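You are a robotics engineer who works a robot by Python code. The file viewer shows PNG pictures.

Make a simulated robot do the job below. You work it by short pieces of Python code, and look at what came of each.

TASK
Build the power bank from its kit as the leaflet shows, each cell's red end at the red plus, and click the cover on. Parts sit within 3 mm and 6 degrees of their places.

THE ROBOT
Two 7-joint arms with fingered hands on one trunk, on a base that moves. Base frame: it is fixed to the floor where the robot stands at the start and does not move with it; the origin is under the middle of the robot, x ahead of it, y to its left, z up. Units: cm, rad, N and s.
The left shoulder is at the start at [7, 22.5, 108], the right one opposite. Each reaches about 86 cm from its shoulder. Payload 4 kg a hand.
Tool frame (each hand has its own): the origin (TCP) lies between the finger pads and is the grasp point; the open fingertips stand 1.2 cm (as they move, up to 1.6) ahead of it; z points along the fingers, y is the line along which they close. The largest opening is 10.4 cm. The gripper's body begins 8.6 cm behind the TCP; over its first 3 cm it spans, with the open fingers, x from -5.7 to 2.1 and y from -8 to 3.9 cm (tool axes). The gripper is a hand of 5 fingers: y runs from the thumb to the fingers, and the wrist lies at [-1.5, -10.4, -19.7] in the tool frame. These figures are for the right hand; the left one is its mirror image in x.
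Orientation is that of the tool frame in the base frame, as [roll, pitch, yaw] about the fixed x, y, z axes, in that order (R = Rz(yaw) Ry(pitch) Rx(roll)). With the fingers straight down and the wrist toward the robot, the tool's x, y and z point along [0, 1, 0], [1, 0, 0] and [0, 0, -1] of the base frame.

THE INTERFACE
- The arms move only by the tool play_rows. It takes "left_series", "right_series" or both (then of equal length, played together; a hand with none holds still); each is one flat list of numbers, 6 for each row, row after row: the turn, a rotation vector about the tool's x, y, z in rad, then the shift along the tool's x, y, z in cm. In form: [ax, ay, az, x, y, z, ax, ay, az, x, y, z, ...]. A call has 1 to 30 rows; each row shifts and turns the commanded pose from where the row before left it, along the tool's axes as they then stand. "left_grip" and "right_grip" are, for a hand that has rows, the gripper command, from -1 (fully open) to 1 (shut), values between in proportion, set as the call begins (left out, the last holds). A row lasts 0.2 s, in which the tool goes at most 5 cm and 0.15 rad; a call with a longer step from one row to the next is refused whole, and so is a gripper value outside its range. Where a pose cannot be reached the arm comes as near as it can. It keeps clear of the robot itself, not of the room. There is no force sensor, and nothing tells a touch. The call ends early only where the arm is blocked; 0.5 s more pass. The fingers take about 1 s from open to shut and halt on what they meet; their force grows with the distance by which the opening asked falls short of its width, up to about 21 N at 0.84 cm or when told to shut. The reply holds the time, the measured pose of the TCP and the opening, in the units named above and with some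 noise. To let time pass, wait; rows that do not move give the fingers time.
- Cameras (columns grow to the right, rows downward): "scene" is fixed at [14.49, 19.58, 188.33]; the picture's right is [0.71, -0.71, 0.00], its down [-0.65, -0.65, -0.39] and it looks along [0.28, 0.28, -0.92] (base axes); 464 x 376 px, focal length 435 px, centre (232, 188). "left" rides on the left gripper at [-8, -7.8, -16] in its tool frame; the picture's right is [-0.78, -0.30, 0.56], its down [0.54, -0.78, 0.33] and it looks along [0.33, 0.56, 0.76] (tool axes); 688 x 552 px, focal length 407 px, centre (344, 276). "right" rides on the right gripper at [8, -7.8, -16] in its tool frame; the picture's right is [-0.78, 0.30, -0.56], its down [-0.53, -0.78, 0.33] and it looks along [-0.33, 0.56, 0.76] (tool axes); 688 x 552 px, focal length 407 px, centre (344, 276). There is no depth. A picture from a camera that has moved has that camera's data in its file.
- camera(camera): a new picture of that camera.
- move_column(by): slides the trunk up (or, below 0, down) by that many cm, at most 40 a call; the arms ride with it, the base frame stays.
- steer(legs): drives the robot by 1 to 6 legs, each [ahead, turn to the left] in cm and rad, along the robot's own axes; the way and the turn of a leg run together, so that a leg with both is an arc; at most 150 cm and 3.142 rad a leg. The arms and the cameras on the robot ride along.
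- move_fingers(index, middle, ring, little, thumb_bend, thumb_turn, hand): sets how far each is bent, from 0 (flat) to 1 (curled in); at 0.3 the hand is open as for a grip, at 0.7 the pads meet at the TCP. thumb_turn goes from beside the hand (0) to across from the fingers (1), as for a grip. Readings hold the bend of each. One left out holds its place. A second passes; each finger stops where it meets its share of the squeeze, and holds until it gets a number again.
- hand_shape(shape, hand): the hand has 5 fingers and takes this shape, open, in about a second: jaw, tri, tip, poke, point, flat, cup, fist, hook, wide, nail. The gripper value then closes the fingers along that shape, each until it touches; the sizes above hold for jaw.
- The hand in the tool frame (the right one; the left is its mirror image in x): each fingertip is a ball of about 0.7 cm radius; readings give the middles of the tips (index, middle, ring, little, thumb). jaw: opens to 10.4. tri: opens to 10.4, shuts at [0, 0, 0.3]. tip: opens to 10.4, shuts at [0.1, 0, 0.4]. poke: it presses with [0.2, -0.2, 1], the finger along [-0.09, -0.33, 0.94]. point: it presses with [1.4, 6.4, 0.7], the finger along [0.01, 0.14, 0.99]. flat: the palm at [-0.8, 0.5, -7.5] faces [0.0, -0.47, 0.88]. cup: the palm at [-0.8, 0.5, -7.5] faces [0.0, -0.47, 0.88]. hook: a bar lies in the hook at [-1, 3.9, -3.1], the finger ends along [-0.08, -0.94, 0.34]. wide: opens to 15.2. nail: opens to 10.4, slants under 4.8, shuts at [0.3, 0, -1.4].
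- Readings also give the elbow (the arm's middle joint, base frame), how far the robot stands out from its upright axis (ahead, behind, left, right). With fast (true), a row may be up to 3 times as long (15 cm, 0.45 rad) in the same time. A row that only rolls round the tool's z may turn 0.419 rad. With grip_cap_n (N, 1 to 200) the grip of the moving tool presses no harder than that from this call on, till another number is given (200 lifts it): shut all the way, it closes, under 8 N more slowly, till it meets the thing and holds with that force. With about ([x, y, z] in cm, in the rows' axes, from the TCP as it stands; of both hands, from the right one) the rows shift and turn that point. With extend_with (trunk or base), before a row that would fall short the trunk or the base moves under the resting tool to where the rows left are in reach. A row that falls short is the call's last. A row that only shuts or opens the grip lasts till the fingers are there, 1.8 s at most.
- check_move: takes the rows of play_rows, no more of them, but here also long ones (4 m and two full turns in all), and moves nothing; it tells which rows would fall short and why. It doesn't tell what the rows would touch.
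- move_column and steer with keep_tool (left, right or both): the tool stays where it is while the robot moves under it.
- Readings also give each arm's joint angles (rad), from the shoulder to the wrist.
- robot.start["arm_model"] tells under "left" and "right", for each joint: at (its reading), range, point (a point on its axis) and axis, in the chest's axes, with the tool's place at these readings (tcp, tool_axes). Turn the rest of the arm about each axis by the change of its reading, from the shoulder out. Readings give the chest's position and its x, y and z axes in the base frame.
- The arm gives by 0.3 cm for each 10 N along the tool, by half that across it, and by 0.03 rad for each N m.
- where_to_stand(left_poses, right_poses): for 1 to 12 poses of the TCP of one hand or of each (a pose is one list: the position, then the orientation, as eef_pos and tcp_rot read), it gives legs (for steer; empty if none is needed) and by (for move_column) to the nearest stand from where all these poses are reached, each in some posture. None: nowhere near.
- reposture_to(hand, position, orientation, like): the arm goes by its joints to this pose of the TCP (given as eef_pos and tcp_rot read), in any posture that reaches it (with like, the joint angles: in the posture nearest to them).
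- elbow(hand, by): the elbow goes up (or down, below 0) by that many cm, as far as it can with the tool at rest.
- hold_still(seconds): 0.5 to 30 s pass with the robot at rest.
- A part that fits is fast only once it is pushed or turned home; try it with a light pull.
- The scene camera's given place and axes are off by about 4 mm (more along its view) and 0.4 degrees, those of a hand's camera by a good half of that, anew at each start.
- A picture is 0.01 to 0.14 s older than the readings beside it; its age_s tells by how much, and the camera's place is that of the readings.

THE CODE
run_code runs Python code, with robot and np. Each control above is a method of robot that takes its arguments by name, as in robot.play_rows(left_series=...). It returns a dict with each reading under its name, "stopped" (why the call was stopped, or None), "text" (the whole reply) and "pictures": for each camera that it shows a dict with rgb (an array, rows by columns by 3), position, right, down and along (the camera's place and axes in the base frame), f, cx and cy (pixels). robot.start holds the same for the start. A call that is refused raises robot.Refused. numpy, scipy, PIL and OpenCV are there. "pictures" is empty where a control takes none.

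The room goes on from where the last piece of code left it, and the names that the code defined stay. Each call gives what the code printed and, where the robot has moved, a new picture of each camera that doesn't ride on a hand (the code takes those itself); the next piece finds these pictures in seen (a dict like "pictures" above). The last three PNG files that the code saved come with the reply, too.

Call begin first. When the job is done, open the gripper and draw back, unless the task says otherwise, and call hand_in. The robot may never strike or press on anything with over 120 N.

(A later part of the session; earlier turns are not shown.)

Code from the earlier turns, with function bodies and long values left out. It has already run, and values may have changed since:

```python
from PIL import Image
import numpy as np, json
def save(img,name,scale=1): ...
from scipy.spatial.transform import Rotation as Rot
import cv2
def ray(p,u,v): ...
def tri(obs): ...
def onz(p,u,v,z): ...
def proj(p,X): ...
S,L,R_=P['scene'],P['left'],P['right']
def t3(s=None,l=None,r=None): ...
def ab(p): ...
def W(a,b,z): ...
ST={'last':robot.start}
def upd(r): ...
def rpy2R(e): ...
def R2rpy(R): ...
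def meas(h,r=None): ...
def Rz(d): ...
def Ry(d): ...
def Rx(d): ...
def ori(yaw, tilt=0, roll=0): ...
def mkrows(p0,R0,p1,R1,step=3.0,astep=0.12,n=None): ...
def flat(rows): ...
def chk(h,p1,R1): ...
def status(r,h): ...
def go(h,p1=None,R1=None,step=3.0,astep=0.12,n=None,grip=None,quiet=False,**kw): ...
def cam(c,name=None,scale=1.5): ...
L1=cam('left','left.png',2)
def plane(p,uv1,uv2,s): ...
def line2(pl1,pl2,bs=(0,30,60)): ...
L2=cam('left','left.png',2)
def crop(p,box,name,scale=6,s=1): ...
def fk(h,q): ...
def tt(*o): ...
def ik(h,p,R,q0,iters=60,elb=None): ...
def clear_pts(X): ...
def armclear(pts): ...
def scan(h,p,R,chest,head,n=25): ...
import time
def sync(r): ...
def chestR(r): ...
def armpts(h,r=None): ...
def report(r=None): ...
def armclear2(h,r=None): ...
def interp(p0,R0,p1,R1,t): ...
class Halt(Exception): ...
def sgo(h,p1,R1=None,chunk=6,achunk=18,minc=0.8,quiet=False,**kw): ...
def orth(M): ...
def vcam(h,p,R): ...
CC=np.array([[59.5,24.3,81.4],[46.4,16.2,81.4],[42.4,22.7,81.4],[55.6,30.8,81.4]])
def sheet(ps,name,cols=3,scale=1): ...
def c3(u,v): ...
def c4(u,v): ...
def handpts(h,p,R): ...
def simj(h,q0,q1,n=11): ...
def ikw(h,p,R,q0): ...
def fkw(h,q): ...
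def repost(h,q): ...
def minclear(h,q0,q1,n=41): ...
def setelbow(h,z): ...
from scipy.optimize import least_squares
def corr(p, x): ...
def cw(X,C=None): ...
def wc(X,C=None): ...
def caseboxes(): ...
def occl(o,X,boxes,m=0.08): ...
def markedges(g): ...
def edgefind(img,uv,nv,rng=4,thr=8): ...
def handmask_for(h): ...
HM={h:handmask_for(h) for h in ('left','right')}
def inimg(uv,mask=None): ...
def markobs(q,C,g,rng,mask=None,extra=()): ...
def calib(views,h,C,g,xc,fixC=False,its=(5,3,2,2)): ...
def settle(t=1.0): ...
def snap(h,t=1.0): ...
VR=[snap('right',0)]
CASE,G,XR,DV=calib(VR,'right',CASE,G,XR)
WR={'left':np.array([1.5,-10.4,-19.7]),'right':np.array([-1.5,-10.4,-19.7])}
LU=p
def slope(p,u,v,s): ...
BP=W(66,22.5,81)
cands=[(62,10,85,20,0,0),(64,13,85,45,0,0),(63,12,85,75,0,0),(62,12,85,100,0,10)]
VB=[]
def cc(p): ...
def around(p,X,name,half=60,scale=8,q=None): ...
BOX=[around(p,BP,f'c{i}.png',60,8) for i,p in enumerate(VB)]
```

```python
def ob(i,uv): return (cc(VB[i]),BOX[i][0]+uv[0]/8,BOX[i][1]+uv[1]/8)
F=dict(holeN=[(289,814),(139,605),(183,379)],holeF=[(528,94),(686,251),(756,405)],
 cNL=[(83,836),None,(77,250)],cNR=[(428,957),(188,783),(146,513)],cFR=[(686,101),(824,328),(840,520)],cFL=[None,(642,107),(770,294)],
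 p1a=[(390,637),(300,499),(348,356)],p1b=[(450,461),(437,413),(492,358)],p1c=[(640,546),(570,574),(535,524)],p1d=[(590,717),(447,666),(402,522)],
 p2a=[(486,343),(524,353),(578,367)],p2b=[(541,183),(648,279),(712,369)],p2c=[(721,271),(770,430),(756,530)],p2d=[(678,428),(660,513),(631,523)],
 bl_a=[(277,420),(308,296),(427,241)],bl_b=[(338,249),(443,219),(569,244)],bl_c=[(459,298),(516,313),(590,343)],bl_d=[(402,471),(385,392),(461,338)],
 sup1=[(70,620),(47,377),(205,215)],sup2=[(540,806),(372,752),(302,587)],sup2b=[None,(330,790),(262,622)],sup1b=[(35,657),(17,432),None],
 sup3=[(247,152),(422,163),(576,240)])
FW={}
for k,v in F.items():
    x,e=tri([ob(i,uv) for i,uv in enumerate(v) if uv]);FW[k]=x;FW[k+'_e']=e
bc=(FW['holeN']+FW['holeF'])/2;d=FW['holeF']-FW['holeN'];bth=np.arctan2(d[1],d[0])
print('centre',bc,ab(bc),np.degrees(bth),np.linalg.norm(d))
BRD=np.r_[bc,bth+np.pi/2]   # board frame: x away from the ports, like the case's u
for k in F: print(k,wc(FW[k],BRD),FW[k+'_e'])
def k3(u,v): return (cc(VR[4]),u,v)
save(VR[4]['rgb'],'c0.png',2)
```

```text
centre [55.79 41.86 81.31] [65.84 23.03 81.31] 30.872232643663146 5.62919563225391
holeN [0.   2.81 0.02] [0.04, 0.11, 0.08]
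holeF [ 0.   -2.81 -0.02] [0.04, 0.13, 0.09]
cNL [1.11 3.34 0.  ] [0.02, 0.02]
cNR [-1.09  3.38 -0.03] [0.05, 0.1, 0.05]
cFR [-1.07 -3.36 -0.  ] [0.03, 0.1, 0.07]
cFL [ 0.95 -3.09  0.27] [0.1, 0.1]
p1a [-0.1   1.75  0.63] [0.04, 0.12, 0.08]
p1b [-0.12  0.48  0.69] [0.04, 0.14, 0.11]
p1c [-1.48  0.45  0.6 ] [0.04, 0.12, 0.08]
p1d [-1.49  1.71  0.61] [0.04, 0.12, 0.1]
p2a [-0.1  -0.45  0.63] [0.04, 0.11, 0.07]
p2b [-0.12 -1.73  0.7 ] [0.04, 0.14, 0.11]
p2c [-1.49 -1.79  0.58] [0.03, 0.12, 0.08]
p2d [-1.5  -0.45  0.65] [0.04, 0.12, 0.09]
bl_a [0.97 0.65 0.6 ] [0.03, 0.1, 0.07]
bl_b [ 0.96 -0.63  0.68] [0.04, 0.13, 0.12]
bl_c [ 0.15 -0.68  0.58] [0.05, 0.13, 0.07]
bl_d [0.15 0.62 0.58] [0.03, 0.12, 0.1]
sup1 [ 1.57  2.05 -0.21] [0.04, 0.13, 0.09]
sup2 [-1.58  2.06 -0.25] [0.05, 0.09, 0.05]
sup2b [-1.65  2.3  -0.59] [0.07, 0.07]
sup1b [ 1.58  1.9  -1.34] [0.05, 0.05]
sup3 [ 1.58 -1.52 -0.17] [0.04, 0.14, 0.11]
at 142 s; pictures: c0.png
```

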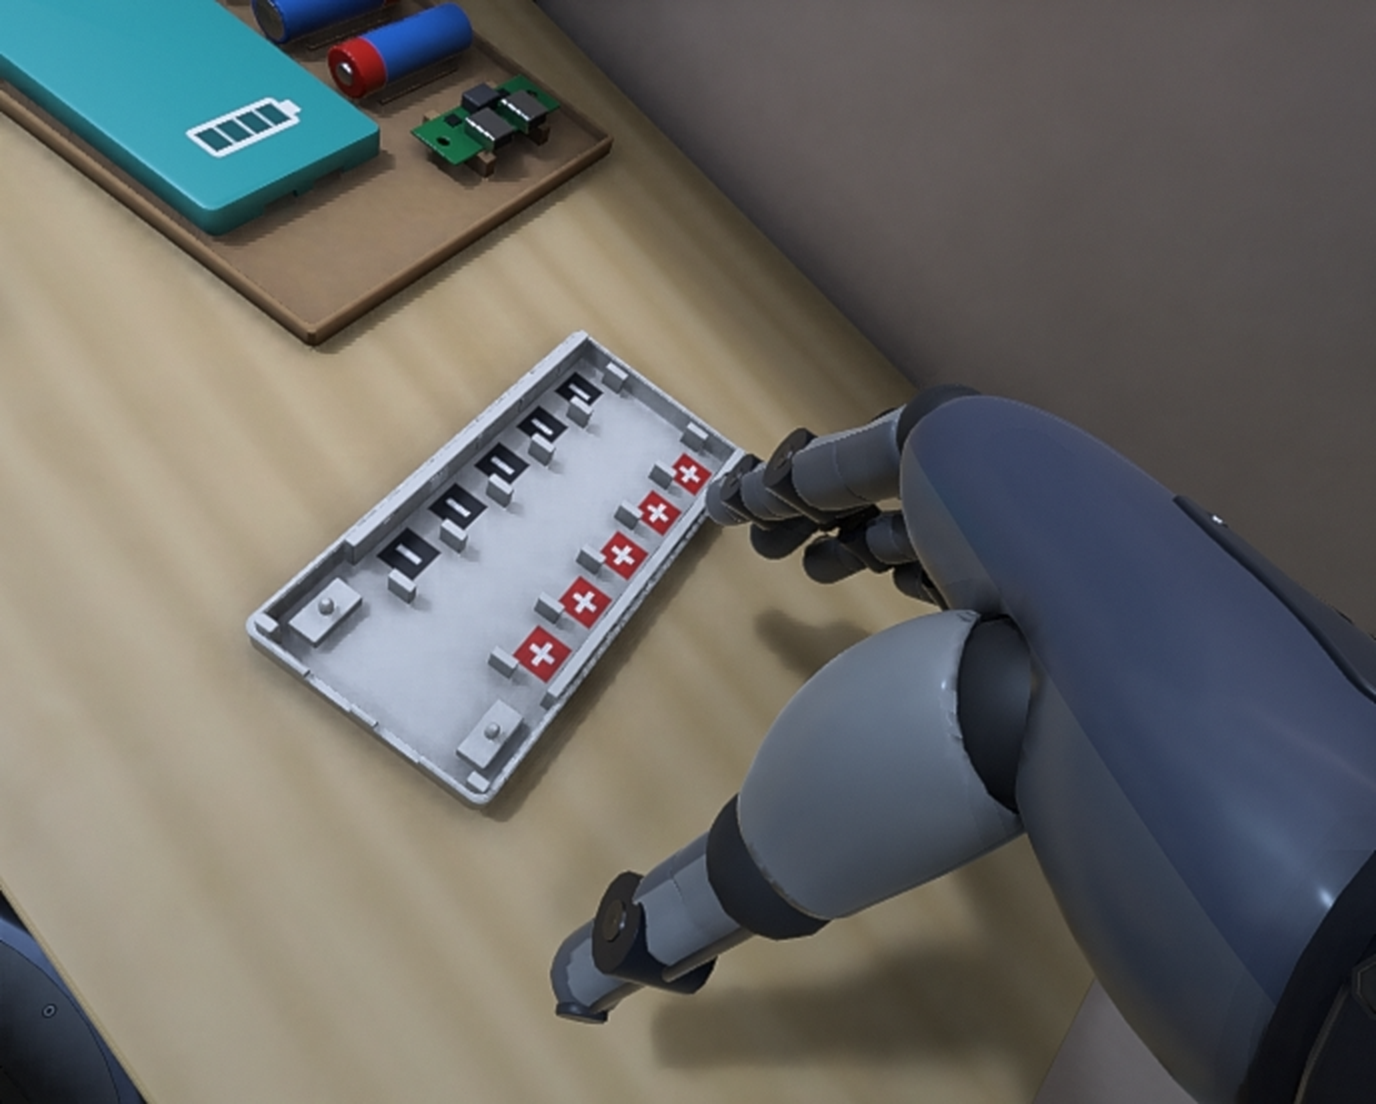

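```python
sgo('right',W(55,0,85),ori(70),chunk=5,minc=0.3)
sgo('left',W(47,30,90),ori(-30,5),chunk=6)
r=upd(robot.hand_shape(shape='nail',hand='left'))
def grip(h,g,n=1,**kw):
    r=upd(robot.play_rows(**{h+'_series':[0.]*6*n,h+'_grip':float(g)},**kw));return r
print(r['left_width'],r['left_fingertips'],r['left_bend'])
for g in (-0.5,-0.2,0.1,0.2,0.3,0.5,0.7,1):
    r=grip('left',g);r=settle(.5);print(g,r['left_width'],r['left_fingertips'],r['left_bend'])
```

```text
right t 145.2 stop None pos [52.43 16.4  84.93] abz [54.93 -0.22 84.93] rpy [179.97  -0.11 160.2 ] w 10.37 elbow [ 36.33 -35.69  94.53] err [ 0.   -0.23 -0.07] [0.07 0.1  0.2 ]
   clear [ 2.42 21.25 14.46] q [ 1.42  1.02 -1.1   2.11  1.52 -1.27  0.24]
left t 147.8 stop None pos [35.86 42.81 90.13] abz [47.13 29.96 90.13] rpy [175.44   0.    60.1 ] w 10.39 elbow [31.2  60.36 87.13] err [0.13 0.   0.13] [0.22 0.38 0.1 ]
   clear [ 9.35 31.01  8.85] q [ 1.07  0.83 -0.46  2.26  1.51 -1.66  0.3 ]
9.79 [[-0.06, 5.81, 0.19], [0.92, -0.24, -4.17], [2.48, -0.74, -5.24], [3.49, -0.96, -5.55], [0.03, -5.93, 0.2]] [0.31, 0.9, 0.93, 0.92, 0.33, 0.97]
-0.5 7.9 [[0.06, 4.6, 0.37], [0.88, -0.35, -4.7], [2.47, -0.59, -5.53], [3.66, -0.77, -6.14], [0.04, -4.68, 0.3]] [0.4, 0.93, 0.95, 0.96, 0.39, 0.99]
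-0.2 6.18 [[0.03, 3.85, -0.31], [0.93, -0.43, -4.71], [2.49, -0.66, -5.55], [3.7, -0.79, -6.17], [0.03, -3.9, -0.32]] [0.49, 0.93, 0.95, 0.96, 0.38, 1.0]
0.1 4.63 [[-0.07, 2.99, -1.39], [1.02, -0.4, -4.71], [2.5, -0.71, -5.52], [3.66, -0.83, -6.16], [-0.08, -3.08, -1.47]] [0.61, 0.93, 0.95, 0.96, 0.39, 1.0]
0.2 4.19 [[-0.21, 2.82, -1.42], [1.02, -0.4, -4.71], [2.46, -0.62, -5.69], [3.72, -0.93, -6.18], [-0.19, -2.9, -1.5]] [0.63, 0.93, 0.95, 0.96, 0.42, 1.0]
0.3 3.66 [[-0.21, 2.43, -1.41], [0.97, -0.36, -4.69], [2.46, -0.62, -5.69], [3.72, -0.93, -6.18], [-0.07, -2.62, -1.52]] [0.67, 0.93, 0.95, 0.96, 0.46, 1.0]
0.5 2.5 [[-0.24, 2.08, -1.28], [0.91, -0.41, -4.71], [2.5, -0.71, -5.42], [3.63, -0.79, -6.25], [-0.13, -2.12, -1.47]] [0.71, 0.93, 0.95, 0.96, 0.5, 1.0]
0.7 1.55 [[-0.33, 1.58, -1.42], [0.91, -0.41, -4.71], [2.48, -0.76, -5.61], [3.72, -0.78, -6.21], [-0.17, -1.54, -1.55]] [0.73, 0.93, 0.95, 0.96, 0.5, 1.0]
1 0.0 [[-0.47, 0.31, -1.4], [0.89, -0.35, -5.19], [2.4, -0.74, -6.0], [3.59, -0.75, -6.58], [-0.31, -0.66, -1.43]] [0.77, 0.96, 0.98, 0.99, 0.51, 1.0]
at 162 s; pictures: scene
```

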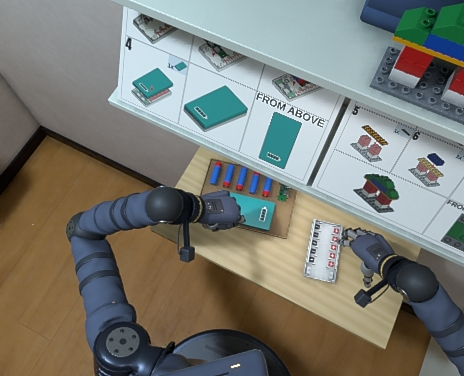

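```python
sgo('left',W(51,20,86),ori(0,0),chunk=5)
grip('left',0.5)
pa=snap('left');pb=snap('right',0);print(pa['tips'])
tp,tR=meas('left')
b1=around(pa,tp,'c0.png',110,5,q=pa);b2=around(pb,tp,'c1.png',80,7);print(b1,b2)
save(pb['rgb'],'right.png',1.5)
```

```text
left t 164.4 stop None pos [42.56 34.45 85.98] abz [50.98 19.97 85.98] rpy [-179.91   -0.23   89.78] w 0.0 elbow [40.13 52.26 91.89] err [-0.01 -0.03 -0.02] [ 0.23  0.09 -0.22]
   clear [ 8.76 29.74  5.02] q [ 1.36  0.53 -1.02  2.21  1.06 -1.77  1.06]
[[-0.15  1.98 -1.31]
 [ 0.89 -0.39 -4.68]
 [ 2.52 -0.72 -5.52]
 [ 3.65 -0.86 -6.21]
 [-0.29 -2.14 -1.48]]
(np.int64(240), np.int64(239), np.int64(460), np.int64(459)) (np.int64(119), np.int64(-117), np.int64(279), np.int64(43))
at 167 s; pictures: scene, c0.png, c1.png, right.png
```

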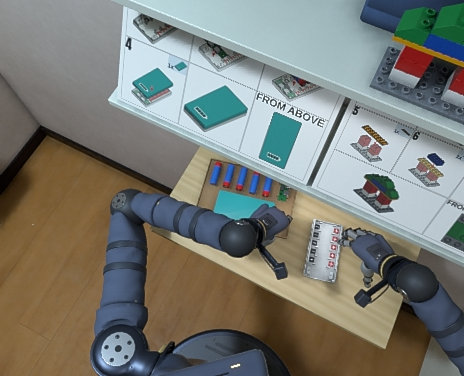

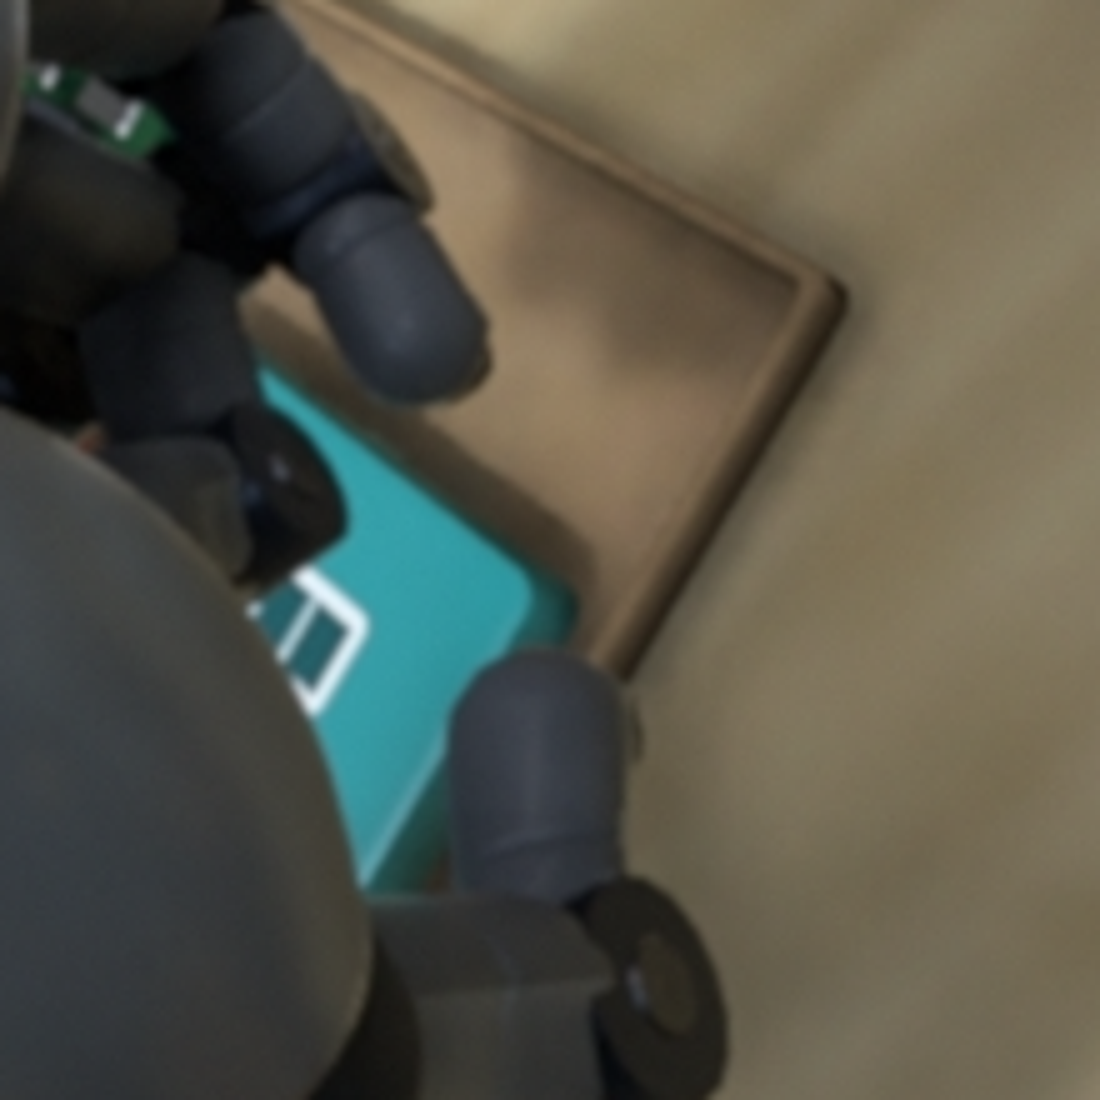

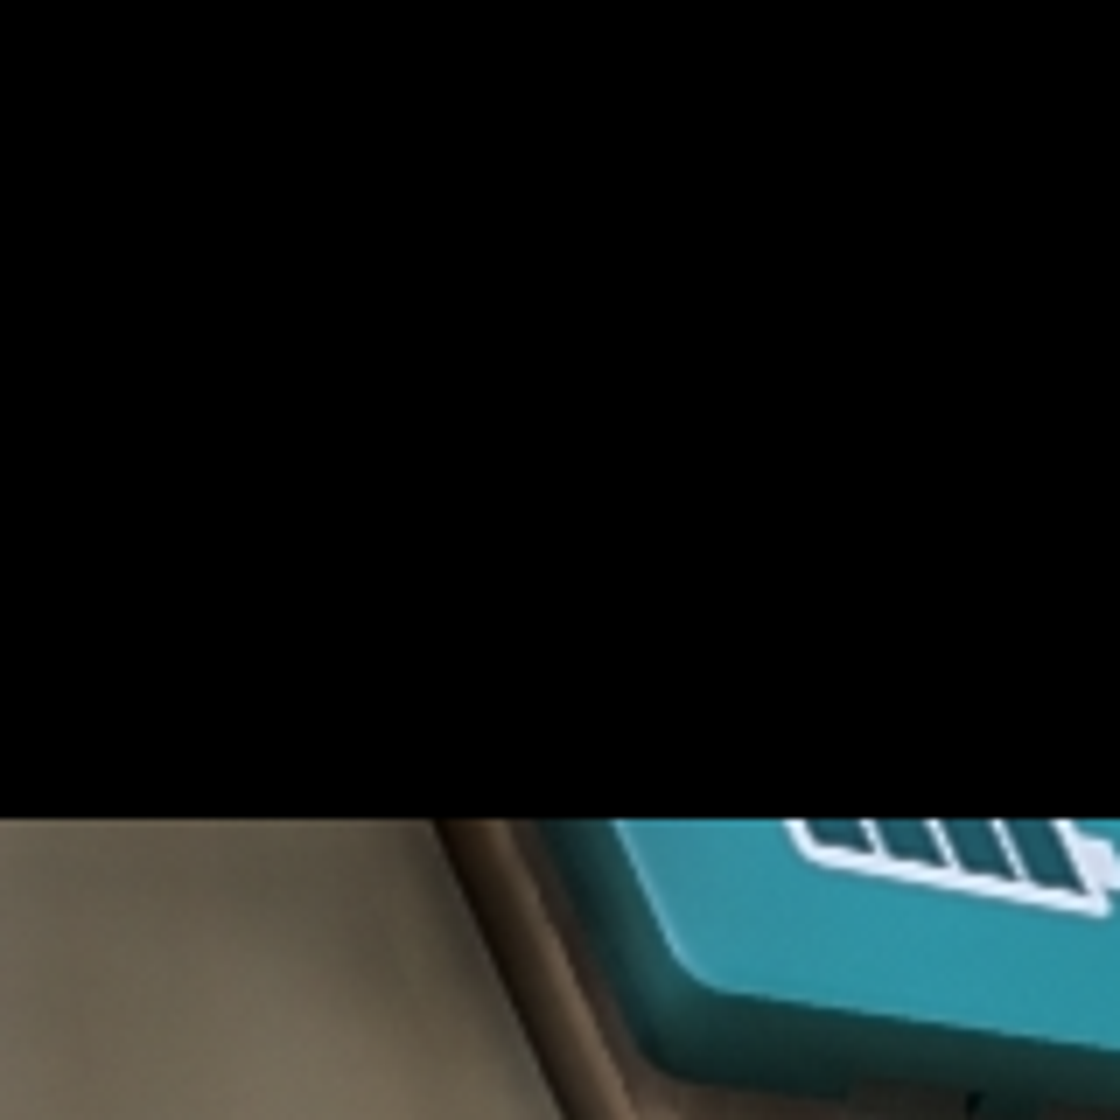

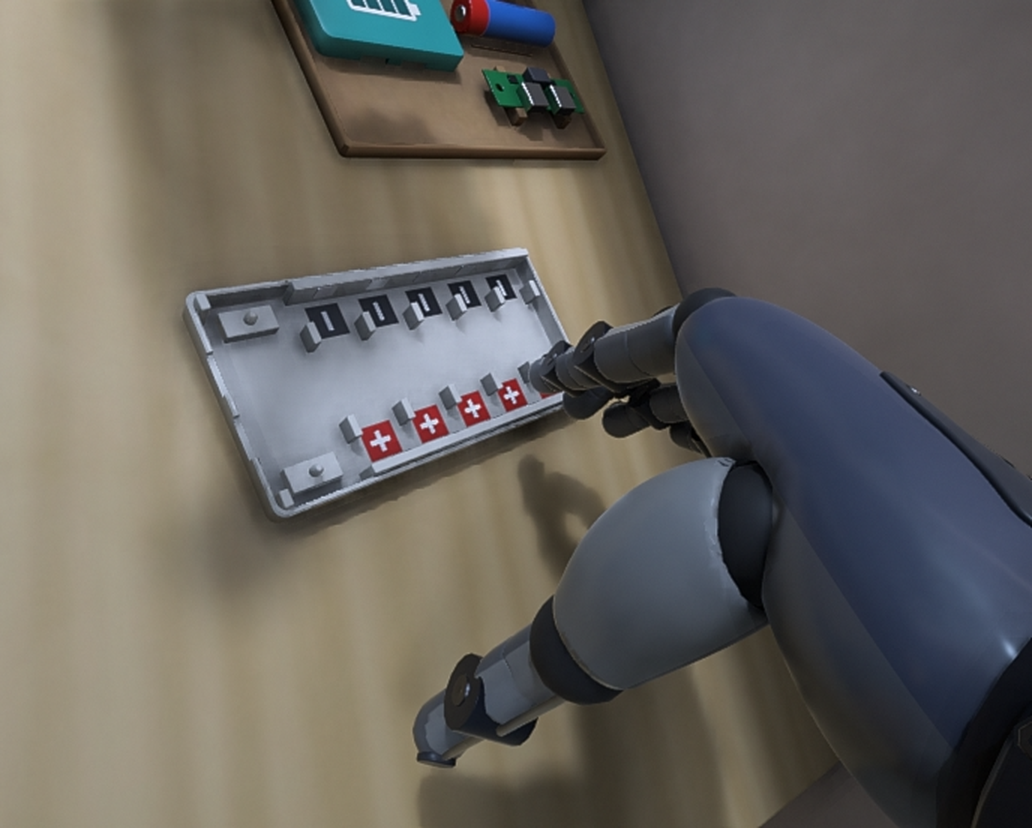

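```python
tp,tR=meas('left')
for a,b,z,y,t in [(55,4,88,85,35),(55,6,88,90,45),(53,4,87,95,40),(56,8,88,80,40)]:
    R=ori(y,t);p=W(a,b,z);vc=vcam('right',p,R)
    q,e=ikw('right',p,R,ST['last']['right_joint angles'])
    print((a,b,z,y,t),proj(vc,tp).round(),ab(vc['position']),np.linalg.norm(vc['position']-tp).round(1),clear_pts(handpts('right',p,R)).min(0),ab(p+R@WR['right']),q,e<1e-3)
print(ab(vcam('left',tp,tR)['position']))
```

```text
(55, 4, 88, 85, 35) [197. 189.] [41.63 -7.3  96.63] 30.6 [12.39 14.65  2.39] [ 48.77 -14.87  98.17] [ 1.1   1.2  -0.98  2.17  1.86 -0.56 -0.35] True
(55, 6, 88, 90, 45) [199. 234.] [42.29 -7.62 93.8 ] 29.8 [12.88 15.09  1.62] [ 49.99 -14.74  94.58] [ 0.92  1.14 -0.88  2.12  2.16 -0.47 -0.75] True
(53, 4, 87, 95, 40) [252. 220.] [ 41.65 -10.12  94.24] 32.5 [13.6  17.12  0.99] [ 49.96 -16.46  95.41] [ 0.95  1.2  -0.89  2.11  2.27 -0.61 -0.85] True
(56, 8, 88, 80, 40) [168. 219.] [41.38 -2.7  95.24] 26.2 [12.6  13.73  1.99] [ 47.77 -10.98  96.41] [ 1.1   1.11 -1.04  2.22  1.4  -0.43  0.07] True
[ 41.16  14.59 102.06]
at 167 s; pictures: none, as the robot has not moved
```

```python
sgo('right',W(56,7,88.5),ori(80,40),chunk=5)
def tipview(n):
    pb=snap('right');tp,tR=meas('left');tips=np.array(ST['last']['left_fingertips'])
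    q=cc(pb);u,v=proj(q,tp).round().astype(int);h=80;s=7
    im=np.array(Image.fromarray(pb['rgb']).crop((u-h,v-h,u+h,v+h)).resize((2*h*s,2*h*s),Image.BICUBIC))
    im=(255*(im/255.)**0.6).astype(np.uint8)
    for t in tips:
        X=tp+tR@t;c=(proj(q,X)-[u-h,v-h])*s;rad=0.7*q['f']/((X-q['position'])@q['along'])*s
        cv2.circle(im,tuple(c.round().astype(int).tolist()),int(rad),(255,255,0),1)
    save(im,n);print(ST['last']['left_width'],tips[[0,4]].tolist())
tipview('c0.png')
upd(robot.hand_shape(shape='tip',hand='left'))
grip('left',0.3);tipview('c1.png')
grip('left',-0.25);tipview('c2.png')
```

```text
right t 169.1 stop None pos [51.39 23.44 88.53] abz [56.07  6.8  88.53] rpy [140.09  -0.17 170.17] w 10.37 elbow [ 31.86 -38.03  90.8 ] err [ 0.13 -0.17  0.03] [-0.06  0.18  0.17]
   clear [10.23 23.41  9.58] q [ 1.09  1.14 -1.01  2.21  1.5  -0.44 -0.02]
2.56 [[-0.15, 1.98, -1.31], [-0.29, -2.14, -1.48]]
3.5 [[-0.02, 2.63, 0.49], [-0.08, -2.57, 0.29]]
6.45 [[0.03, 4.02, 0.33], [-0.03, -4.01, 0.3]]
at 176 s; pictures: scene, c0.png, c1.png, c2.png
```

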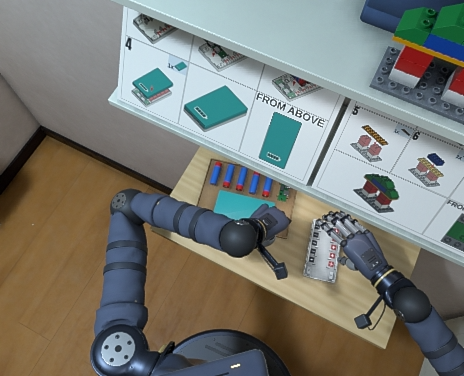

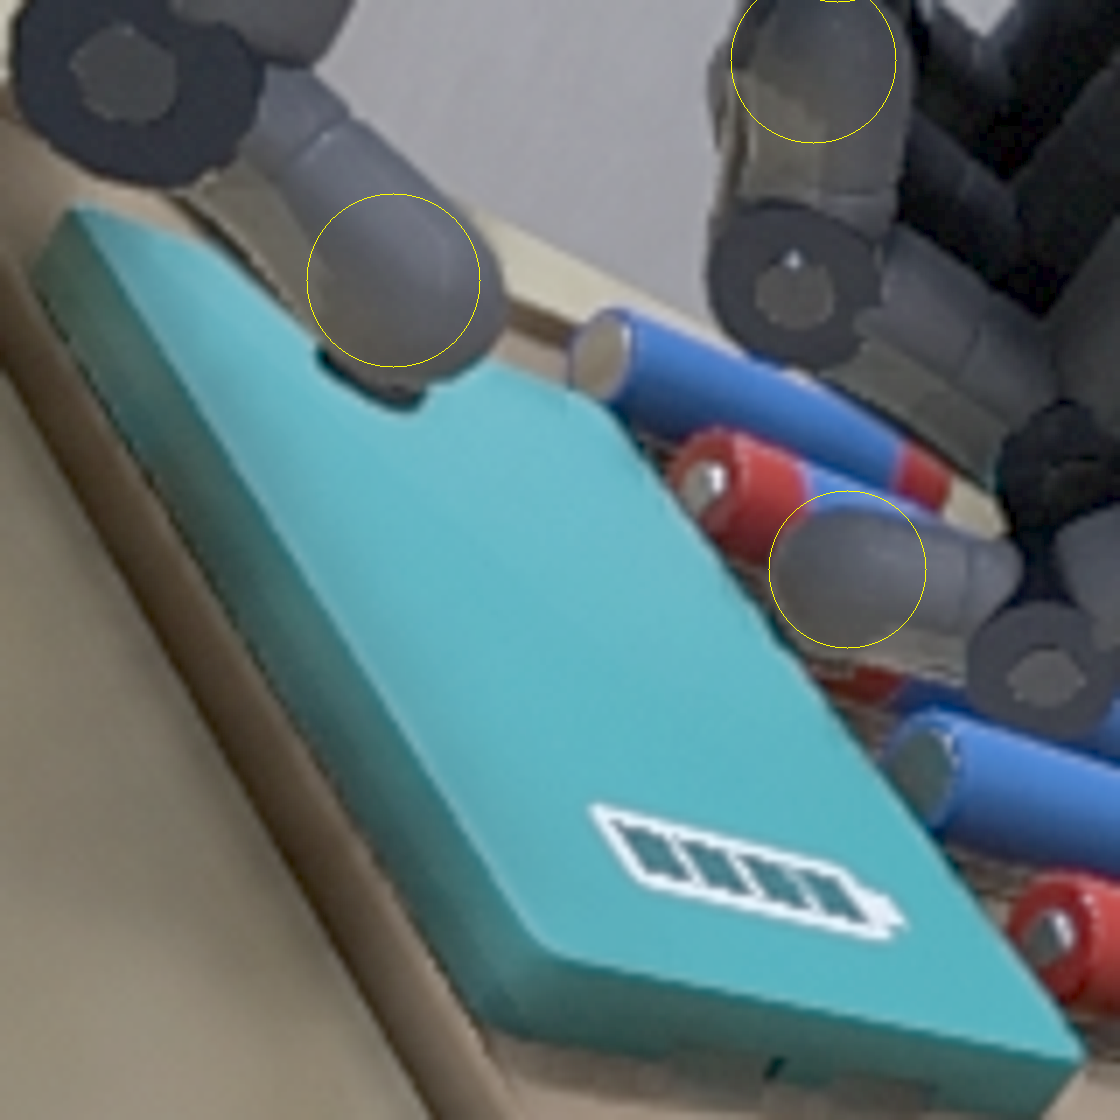

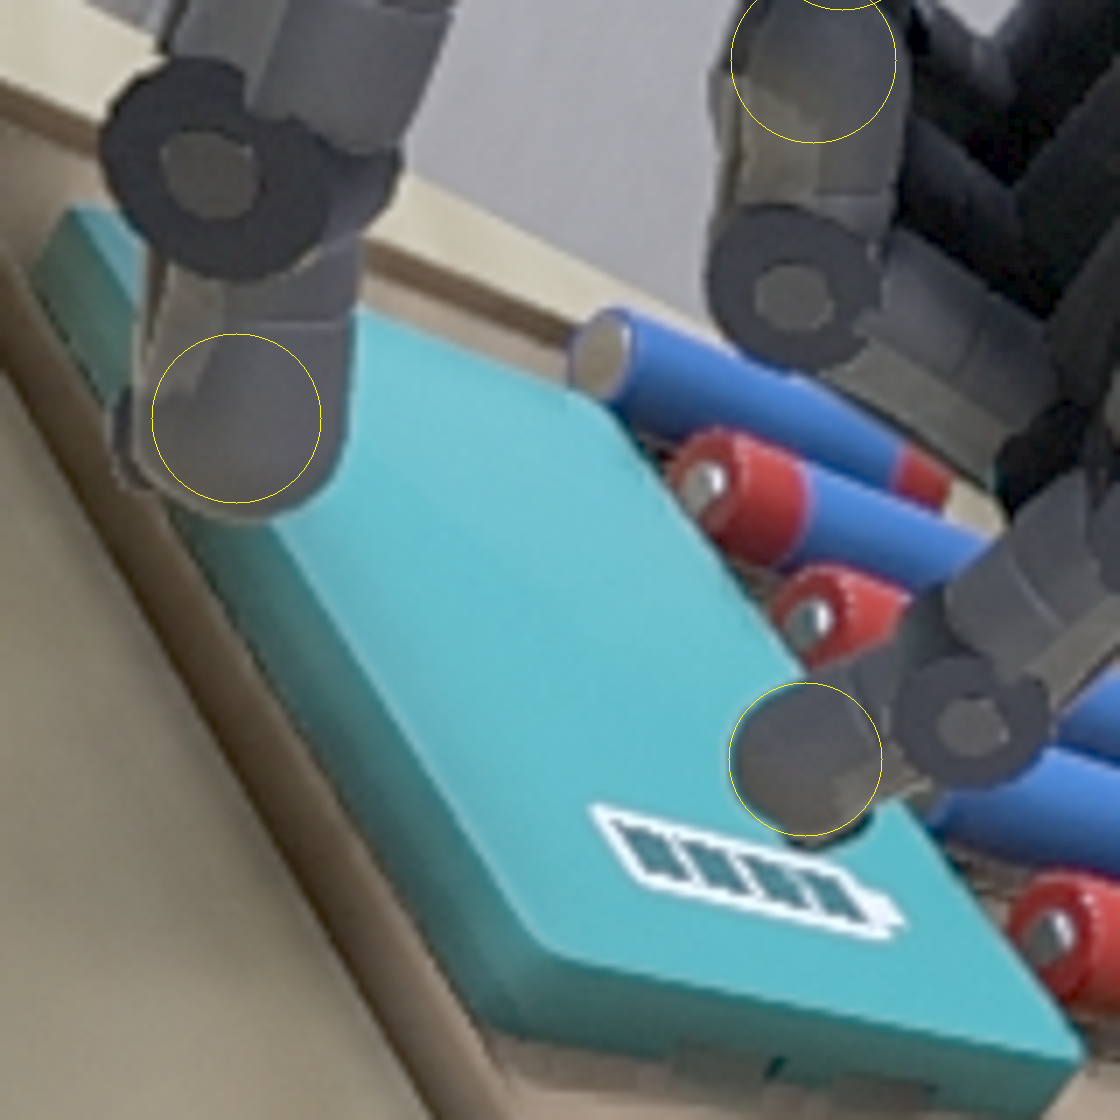

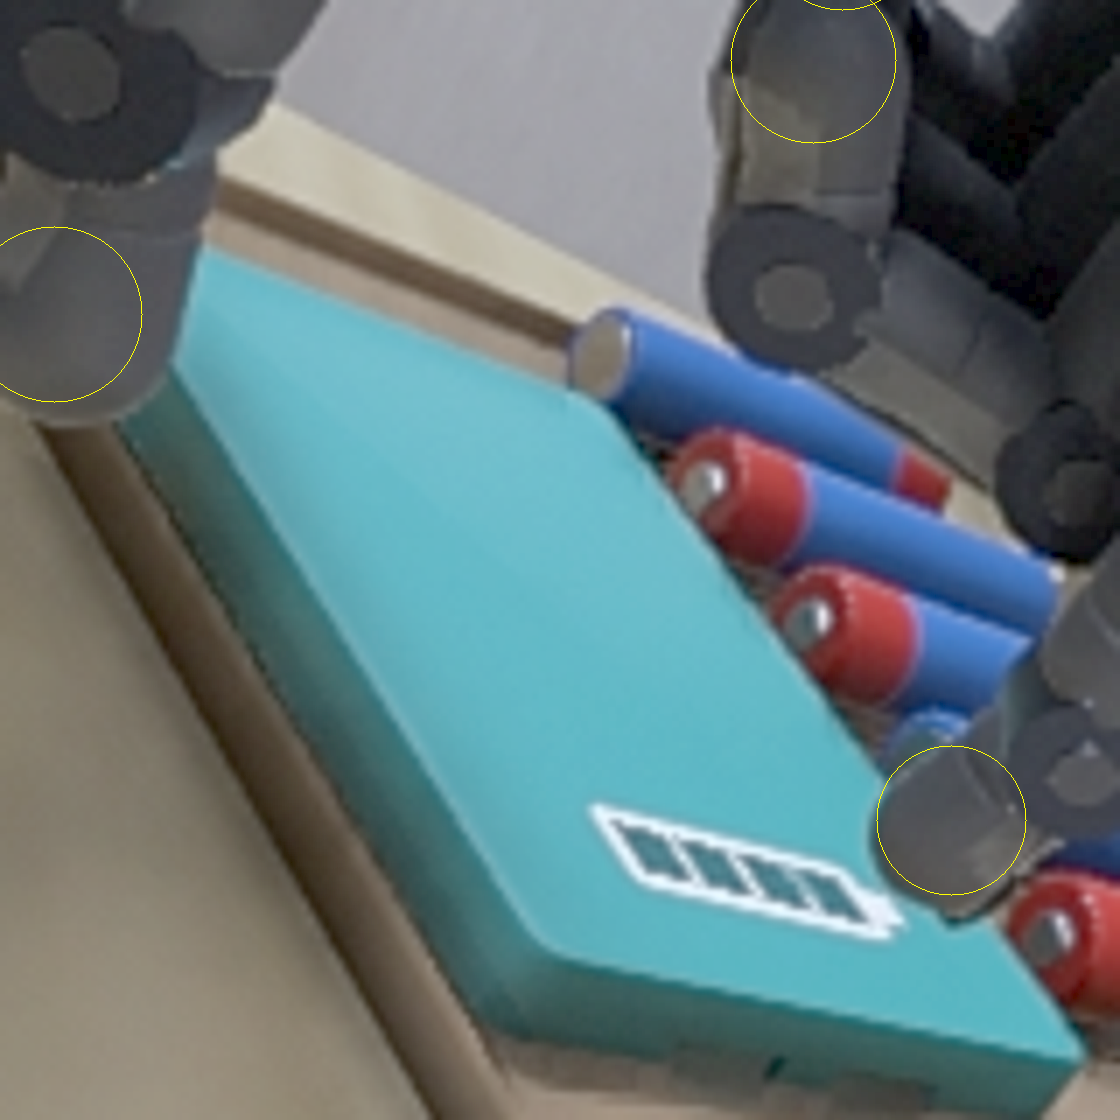

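```python
sgo('right',W(54,-7,87),ori(50,15),chunk=6)
upd(robot.hand_shape(shape='jaw',hand='left'));grip('left',-1)
cands=[(54,18,85,10,0,0),(56,18,85,-20,0,0),(55,17,85,-50,0,0),(54,16,86,-30,15,0),(55,16,86,-10,5,18),(53,15,86,-25,0,-12),(55,16,85.5,25,0,0)]
for a,b,z,y,t,ro in cands:
    R=ori(y,t,ro);p=W(a,b,z);q,e=ikw('left',p,R,ST['last']['left_joint angles'])
    print((a,b,z,y,t,ro),proj(vcam('left',p,R),CC).round().tolist(),'wrist',ab(p+R@WR['left']),clear_pts(handpts('left',p,R)).min(0),e<1e-3)
```

```text
right t 178.2 stop None pos [53.56  9.25 86.93] abz [53.85 -7.38 86.93] rpy [165.13   0.06 140.15] w 10.37 elbow [ 25.05 -41.48  95.47] err [-0.03 -0.41 -0.07] [-0.13  0.04  0.15]
   clear [ 9.36 29.29 16.64] q [ 1.21  1.41 -0.92  2.37  1.31 -1.01  0.55]
(54, 18, 85, 10, 0, 0) [[473.0, 105.0], [798.0, 213.0], [652.0, 372.0], [393.0, 205.0]] wrist [ 43.89  20.86 104.7 ] [12.1  14.78  2.7 ] True
(56, 18, 85, -20, 0, 0) [[377.0, 145.0], [659.0, 100.0], [645.0, 254.0], [349.0, 246.0]] wrist [ 48.68  25.53 104.7 ] [12.28 11.86  2.7 ] True
(55, 17, 85, -50, 0, 0) [[281.0, 220.0], [469.0, 101.0], [518.0, 193.0], [291.0, 308.0]] wrist [ 52.42  27.19 104.7 ] [12.5  13.85  2.7 ] True
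(54, 16, 86, -30, 15, 0) [[357.0, 230.0], [568.0, 167.0], [571.0, 281.0], [331.0, 313.0]] wrist [ 44.9   28.19 102.34] [14.3  14.44  2.25] True
(55, 16, 86, -10, 5, 18) [[407.0, 145.0], [706.0, 98.0], [645.0, 310.0], [374.0, 256.0]] wrist [ 42.18  17.44 104.22] [13.72 13.59  3.29] True
(53, 15, 86, -25, 0, -12) [[312.0, 201.0], [534.0, 192.0], [525.0, 310.0], [282.0, 291.0]] wrist [ 49.11  26.13 104.96] [11.28 14.69  3.8 ] True
(55, 16, 85.5, 25, 0, 0) [[519.0, 144.0], [817.0, 385.0], [606.0, 496.0], [411.0, 232.0]] wrist [ 44.49  16.15 105.2 ] [ 9.86 14.07  3.2 ] True
at 180 s; pictures: scene
```

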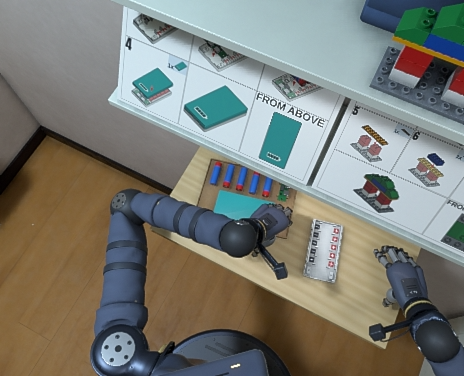

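```python
VL=[]
for a,b,z,y,t,ro in [(55,16,85.5,25,0,0),(54,17,85,5,0,0),(55,16,86,-10,5,18),(56,18,85,-20,0,0),(53,15,86,-25,0,-12),(54,16,86,-30,15,0),(55,17,85,-50,0,0)]:
    try:
        sgo('left',W(a,b,z),ori(y,t,ro),quiet=True,chunk=5);VL.append(snap('left'));print(armclear2('left'),np.array(ST['last']['left_joint angles']))
    except Halt as e: print('halt',e)
CL,_,XL,DVL=calib(VL,'left',CASE,G,np.zeros(6),fixC=True,its=(7,4,2,2))
print('free:');CL2,GL2,XL2,_=calib(VL,'left',CASE,G,XL,its=(2,2))
sheet(VL,'sheet.png',4,0.6)
```

```text
[ 5.84 26.43 11.96] [ 1.65  0.34 -1.36  1.98  1.09 -1.8   1.56]
[ 6.48 26.79 10.6 ] [ 1.6   0.48 -1.31  2.07  1.1  -1.6   1.24]
[ 8.47 27.74 12.78] [ 1.69  0.4  -1.41  2.09  0.98 -1.61  0.99]
[ 3.23 22.61 10.2 ] [ 1.56  0.6  -1.29  1.98  1.27 -1.31  0.66]
[ 2.53 21.97  8.73] [ 1.5   0.59 -1.21  1.96  1.46 -1.25  0.62]
[ 7.39 26.17  8.85] [ 1.43  0.71 -1.21  2.15  1.16 -1.07  0.59]
base [3.16, 13.59, 0.382] chest [ 6.94 11.89 96.75] stop None
left tcp [54.62 16.55 85.54] elbow [37.75 55.71 94.79] wrist [ 48.78  28.11 103.82] clear(shelf,wall,table) [ 7.65 26.22 14.09] q [ 1.47  0.67 -1.22  2.    1.42 -1.11  0.27]
right tcp [53.96 -7.27 86.89] elbow [ 25.09 -41.68  95.53] wrist [ 41.9  -16.74 103.35] clear(shelf,wall,table) [13.2  33.1  20.68] q [ 1.24  1.41 -0.95  2.37  1.31 -1.01  0.55]
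halt clearance [ 3.75 22.32  9.28] [ 7.39 26.17  8.85] at 1/2
n [238, 200, 169, 173, 167, 146] rms 0.43322667640986046
C [52.0612 24.3283 80.354   0.5526] 31.66065206297594 [0.0098 0.0098 0.0099 0.0005]
g [2.2166 2.4682 0.6372 0.1199]
xc [ 0.0676 -0.062   0.4293 -0.0019 -0.0004  0.0022] [0.0313 0.0296 0.0211 0.001  0.0011 0.0008]
dv/sv
 [[-0.  -1.7 -0.7  1.1  0.1 -0.4]
 [-1.2 -1.2  0.6  0.8 -0.8 -0.5]
 [ 0.4  1.6  0.4 -1.   0.1  0.3]
 [ 0.6  1.3  0.1 -0.9  0.4  0.7]
 [-0.8  1.8 -1.2 -1.2 -0.9  0.5]
 [ 1.  -1.8  1.1  0.9  1.1 -0.6]]
free:
n [240, 199, 176, 179, 168, 150] rms 0.4100511644845254
C [52.1129 24.0621 80.0778  0.5549] 31.791622212091244 [0.07   0.0845 0.1179 0.003 ]
g [2.2606 2.5211 0.6499 0.1227]
xc [ 0.23   -0.116   0.1041 -0.0028  0.0005  0.0002] [0.0771 0.0691 0.1524 0.002  0.0017 0.0023]
dv/sv
 [[-0.2 -0.6 -1.   0.2  0.1 -0.1]
 [-1.1 -0.3  0.3  0.2 -0.7 -0.2]
 [ 0.8  0.6 -0.6 -0.4  0.4  0.1]
 [ 0.1  1.3  1.1 -1.  -0.1  0.7]
 [-0.6  1.1 -0.7 -0.6 -0.8  0.3]
 [ 1.2 -2.2  1.1  1.3  1.1 -0.7]]
at 203 s; pictures: scene, sheet.png
```

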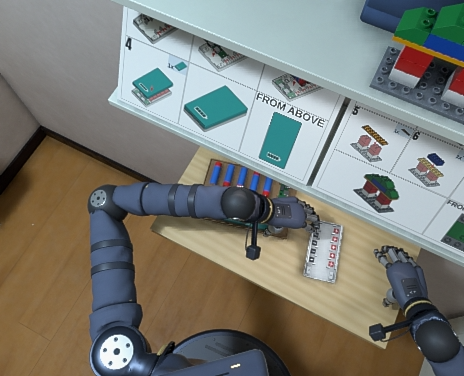

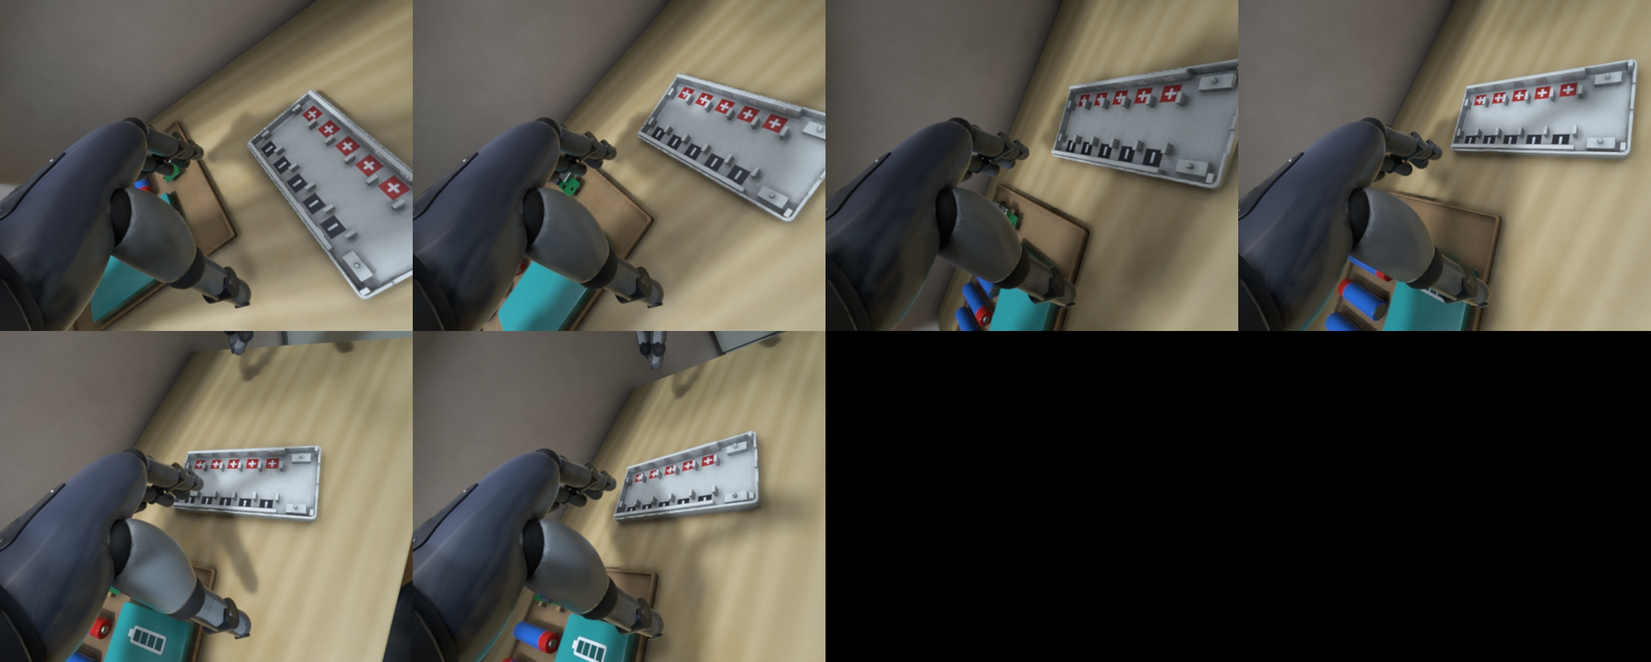

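```python
def corr(p,x):
    Rc=orth(np.array([p['right'],p['down'],p['along']]).T)
    q=dict(p);q['position']=np.array(p['position'])+Rc@x[:3];R=Rc@Rot.from_rotvec(x[3:6]).as_matrix()
    q['right'],q['down'],q['along']=R.T
    if len(x)>6: q['f']=p['f']*(1+x[6])
    return q
def joint(views,hs,C,g,XC,sf=1e-4,its=(2,2),svp=.05):
    nV=len(views);dv=np.zeros((nV,6));sv=np.array([svp]*3+[.0012]*3);sc=np.array([.22]*3+[.004]*3+[sf])
    XC=np.array(XC);gg=np.array([g[2:],g[2:]]);g=g[:2]
    for rng in its:
        obs=[markobs(corr(p,XC[hs[i]]+np.r_[dv[i],0]),C,np.r_[g,gg[hs[i]]],rng,HM[['right','left'][hs[i]]]) for i,p in enumerate(views)]
        def res(z):
            C_,g_,gg_,x_,d_=z[:4],z[4:6],z[6:10].reshape(2,2),z[10:24].reshape(2,7),z[24:].reshape(nV,6)
            Xw=[cw(markedges(np.r_[g_,gg_[k]])[0],C_) for k in (0,1)];out=[]
            for i,p in enumerate(views):
                idx,e,nv=obs[i];rr=((proj(corr(p,x_[hs[i]]+np.r_[d_[i],0]),Xw[hs[i]][idx])-e)*nv).sum(1)/.5
                out.append(np.sign(rr)*np.sqrt(np.log1p(rr**2)))
            out+= [(x_/sc).ravel(),(d_/sv).ravel()]
            return np.concatenate(out)
        s=least_squares(res,np.r_[C,g,gg.ravel(),XC.ravel(),dv.ravel()],x_scale=np.r_[[.1,.1,.1,.01],[.02]*6,sc,sc,np.tile(sv,nV)],max_nfev=8)
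        z=s.x;C,g,gg,XC,dv=z[:4],z[4:6],z[6:10].reshape(2,2),z[10:24].reshape(2,7),z[24:].reshape(nV,6)
    sd=np.sqrt(np.diag(np.linalg.inv(s.jac.T@s.jac)))
    with np.printoptions(precision=4):
        print('cost',s.cost,'C',C,np.degrees(C[3]),sd[:4]);print('g',g,sd[4:6],gg.ravel());print('XC',XC,'\n',sd[10:24].reshape(2,7));print('dv rms',np.sqrt(((dv/sv)**2).mean(0)))
    return C,g,gg,XC,dv
t0=time.time()
hs=[0]*len(VR)+[1]*len(VL)
J1=joint(VR+VL,hs,CASE,G,[np.r_[XR,0],np.r_[XL,0]],its=(2,))
J2=joint(VR+VL,hs,CASE,G,[np.r_[XR,0],np.r_[XL,0]],sf=.01,its=(2,))
print(time.time()-t0)
```

```text
cost 198.83050672680747 C [52.0371 24.3021 80.3486  0.5538] 31.72803183060154 [0.0364 0.0379 0.0788 0.002 ]
g [2.2189 2.4698] [0.0073 0.008 ] [0.6463 0.1039 0.637  0.1198]
XC [[-0.35    0.1778  0.2029  0.0015  0.0029 -0.003  -0.    ]
 [ 0.0989 -0.0739  0.3875 -0.0027 -0.0007  0.0017 -0.    ]] 
 [[0.0593 0.0536 0.0798 0.0014 0.0012 0.0015 0.0001]
 [0.0659 0.0597 0.081  0.0015 0.0014 0.0016 0.0001]]
dv rms [0.7618 1.0364 0.7717 0.6    0.3929 0.4275]
cost 195.7605453298383 C [52.0373 24.3029 80.349   0.5537] 31.72555457912465 [0.0367 0.0393 0.0789 0.002 ]
g [2.2193 2.4703] [0.0078 0.0086] [0.6465 0.1039 0.6372 0.1198]
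XC [[-0.3498  0.1761  0.1996  0.0015  0.003  -0.003  -0.0001]
 [ 0.0975 -0.0777  0.3992 -0.0029 -0.0008  0.0018 -0.0009]] 
 [[0.0594 0.0543 0.088  0.0015 0.0012 0.0015 0.0025]
 [0.0662 0.0605 0.0924 0.0017 0.0014 0.0016 0.0031]]
dv rms [0.7618 1.0379 0.7647 0.6004 0.3918 0.4266]
17.908010244369507
at 203 s; pictures: none, as the robot has not moved
```

```python
CASE=J1[0];XC={'right':J1[3][0][:6],'left':J1[3][1][:6]};GG={'right':np.r_[J1[1],J1[2][0]],'left':np.r_[J1[1],J1[2][1]]};PITCH=J1[1][0]
def snap(h,t=1.0):
    if t: settle(t)
    p=cam(h);p['h']=h;p['st']=ST['last'];p['tool']=meas(h);return corr(p,XC[h])
def view(q,X,name,half=80,s=7,lines=(),circles=(),tips=None,gamma=0.7,pts=()):
    u,v=(proj(q,X) if len(X)==3 else np.array(X)).round().astype(int);o=np.array([u-half,v-half])
    im=np.array(Image.fromarray(q['rgb']).crop((u-half,v-half,u+half,v+half)).resize((2*half*s,2*half*s),Image.BICUBIC))
    im=(255*(im/255.)**gamma).astype(np.uint8)
    def px(X): return ((proj(q,X)-o)*s-.5)
    circles=list(circles)
    if tips:
        tp,tR=meas(tips,q['st']);T=np.array(q['st'][tips+'_fingertips'])
        circles+=[(tp+tR@T[0],.72),(tp+tR@T[4],.88)]
    for X_,rad in circles:
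        d=X_-q['position'];D=np.linalg.norm(d);d/=D;e1=np.cross(d,[0,0,1.]);e1/=np.linalg.norm(e1);e2=np.cross(d,e1)
        t=np.linspace(0,2*np.pi,48);ring=X_+rad*(np.outer(np.cos(t),e1)+np.outer(np.sin(t),e2))
        cv2.polylines(im,[(px(ring)*16).round().astype(np.int32)],False,(255,255,0),1,cv2.LINE_AA,4)
    for ln in lines:
        col=(255,0,255)
        if isinstance(ln,tuple): ln,col=ln
        cv2.polylines(im,[(px(np.array(ln))*16).round().astype(np.int32)],False,col,1,cv2.LINE_AA,4)
    for X_ in pts: cv2.drawMarker(im,tuple(px(X_).round().astype(int).tolist()),(255,0,0),cv2.MARKER_CROSS,14,1)
    save(im,name);return (q,o,s)
def pick(vw,u,v): return (vw[0],vw[1][0]+u/vw[2],vw[1][1]+v/vw[2])
sgo('left',W(48,28,88),ori(-30,10),chunk=6)
for h in ('right','left'):
    upd(robot.hand_shape(shape='tip',hand=h));grip(h,0.45)
for i,h in enumerate(('right','left')):
    q=snap(h);view(q,meas(h)[0],f'c{i}.png',80,6,tips=h);print(ST['last'][h+'_width'],ST['last'][h+'_fingertips'])
```

```text
left t 207.6 stop None pos [37.23 41.4  88.13] abz [48.01 28.2  88.13] rpy [169.88  -0.29  59.59] w 9.73 elbow [25.88 64.85 95.51] err [-0.06  0.2   0.13] [ 0.19 -0.25 -0.41]
   clear [10.23 31.24 15.86] q [ 1.43  1.13 -1.07  2.32  1.54 -1.1   0.32]
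2.8 [[0.01, 2.08, 0.4], [-0.87, -0.4, -4.73], [-2.47, -0.69, -5.48], [-3.72, -0.82, -6.17], [0.07, -2.28, 0.25]]
3.1 [[-0.11, 2.12, 0.44], [0.85, -0.4, -4.7], [2.51, -0.67, -5.48], [3.64, -0.76, -6.12], [-0.04, -2.13, 0.33]]
at 216 s; pictures: scene, c0.png, c1.png
```

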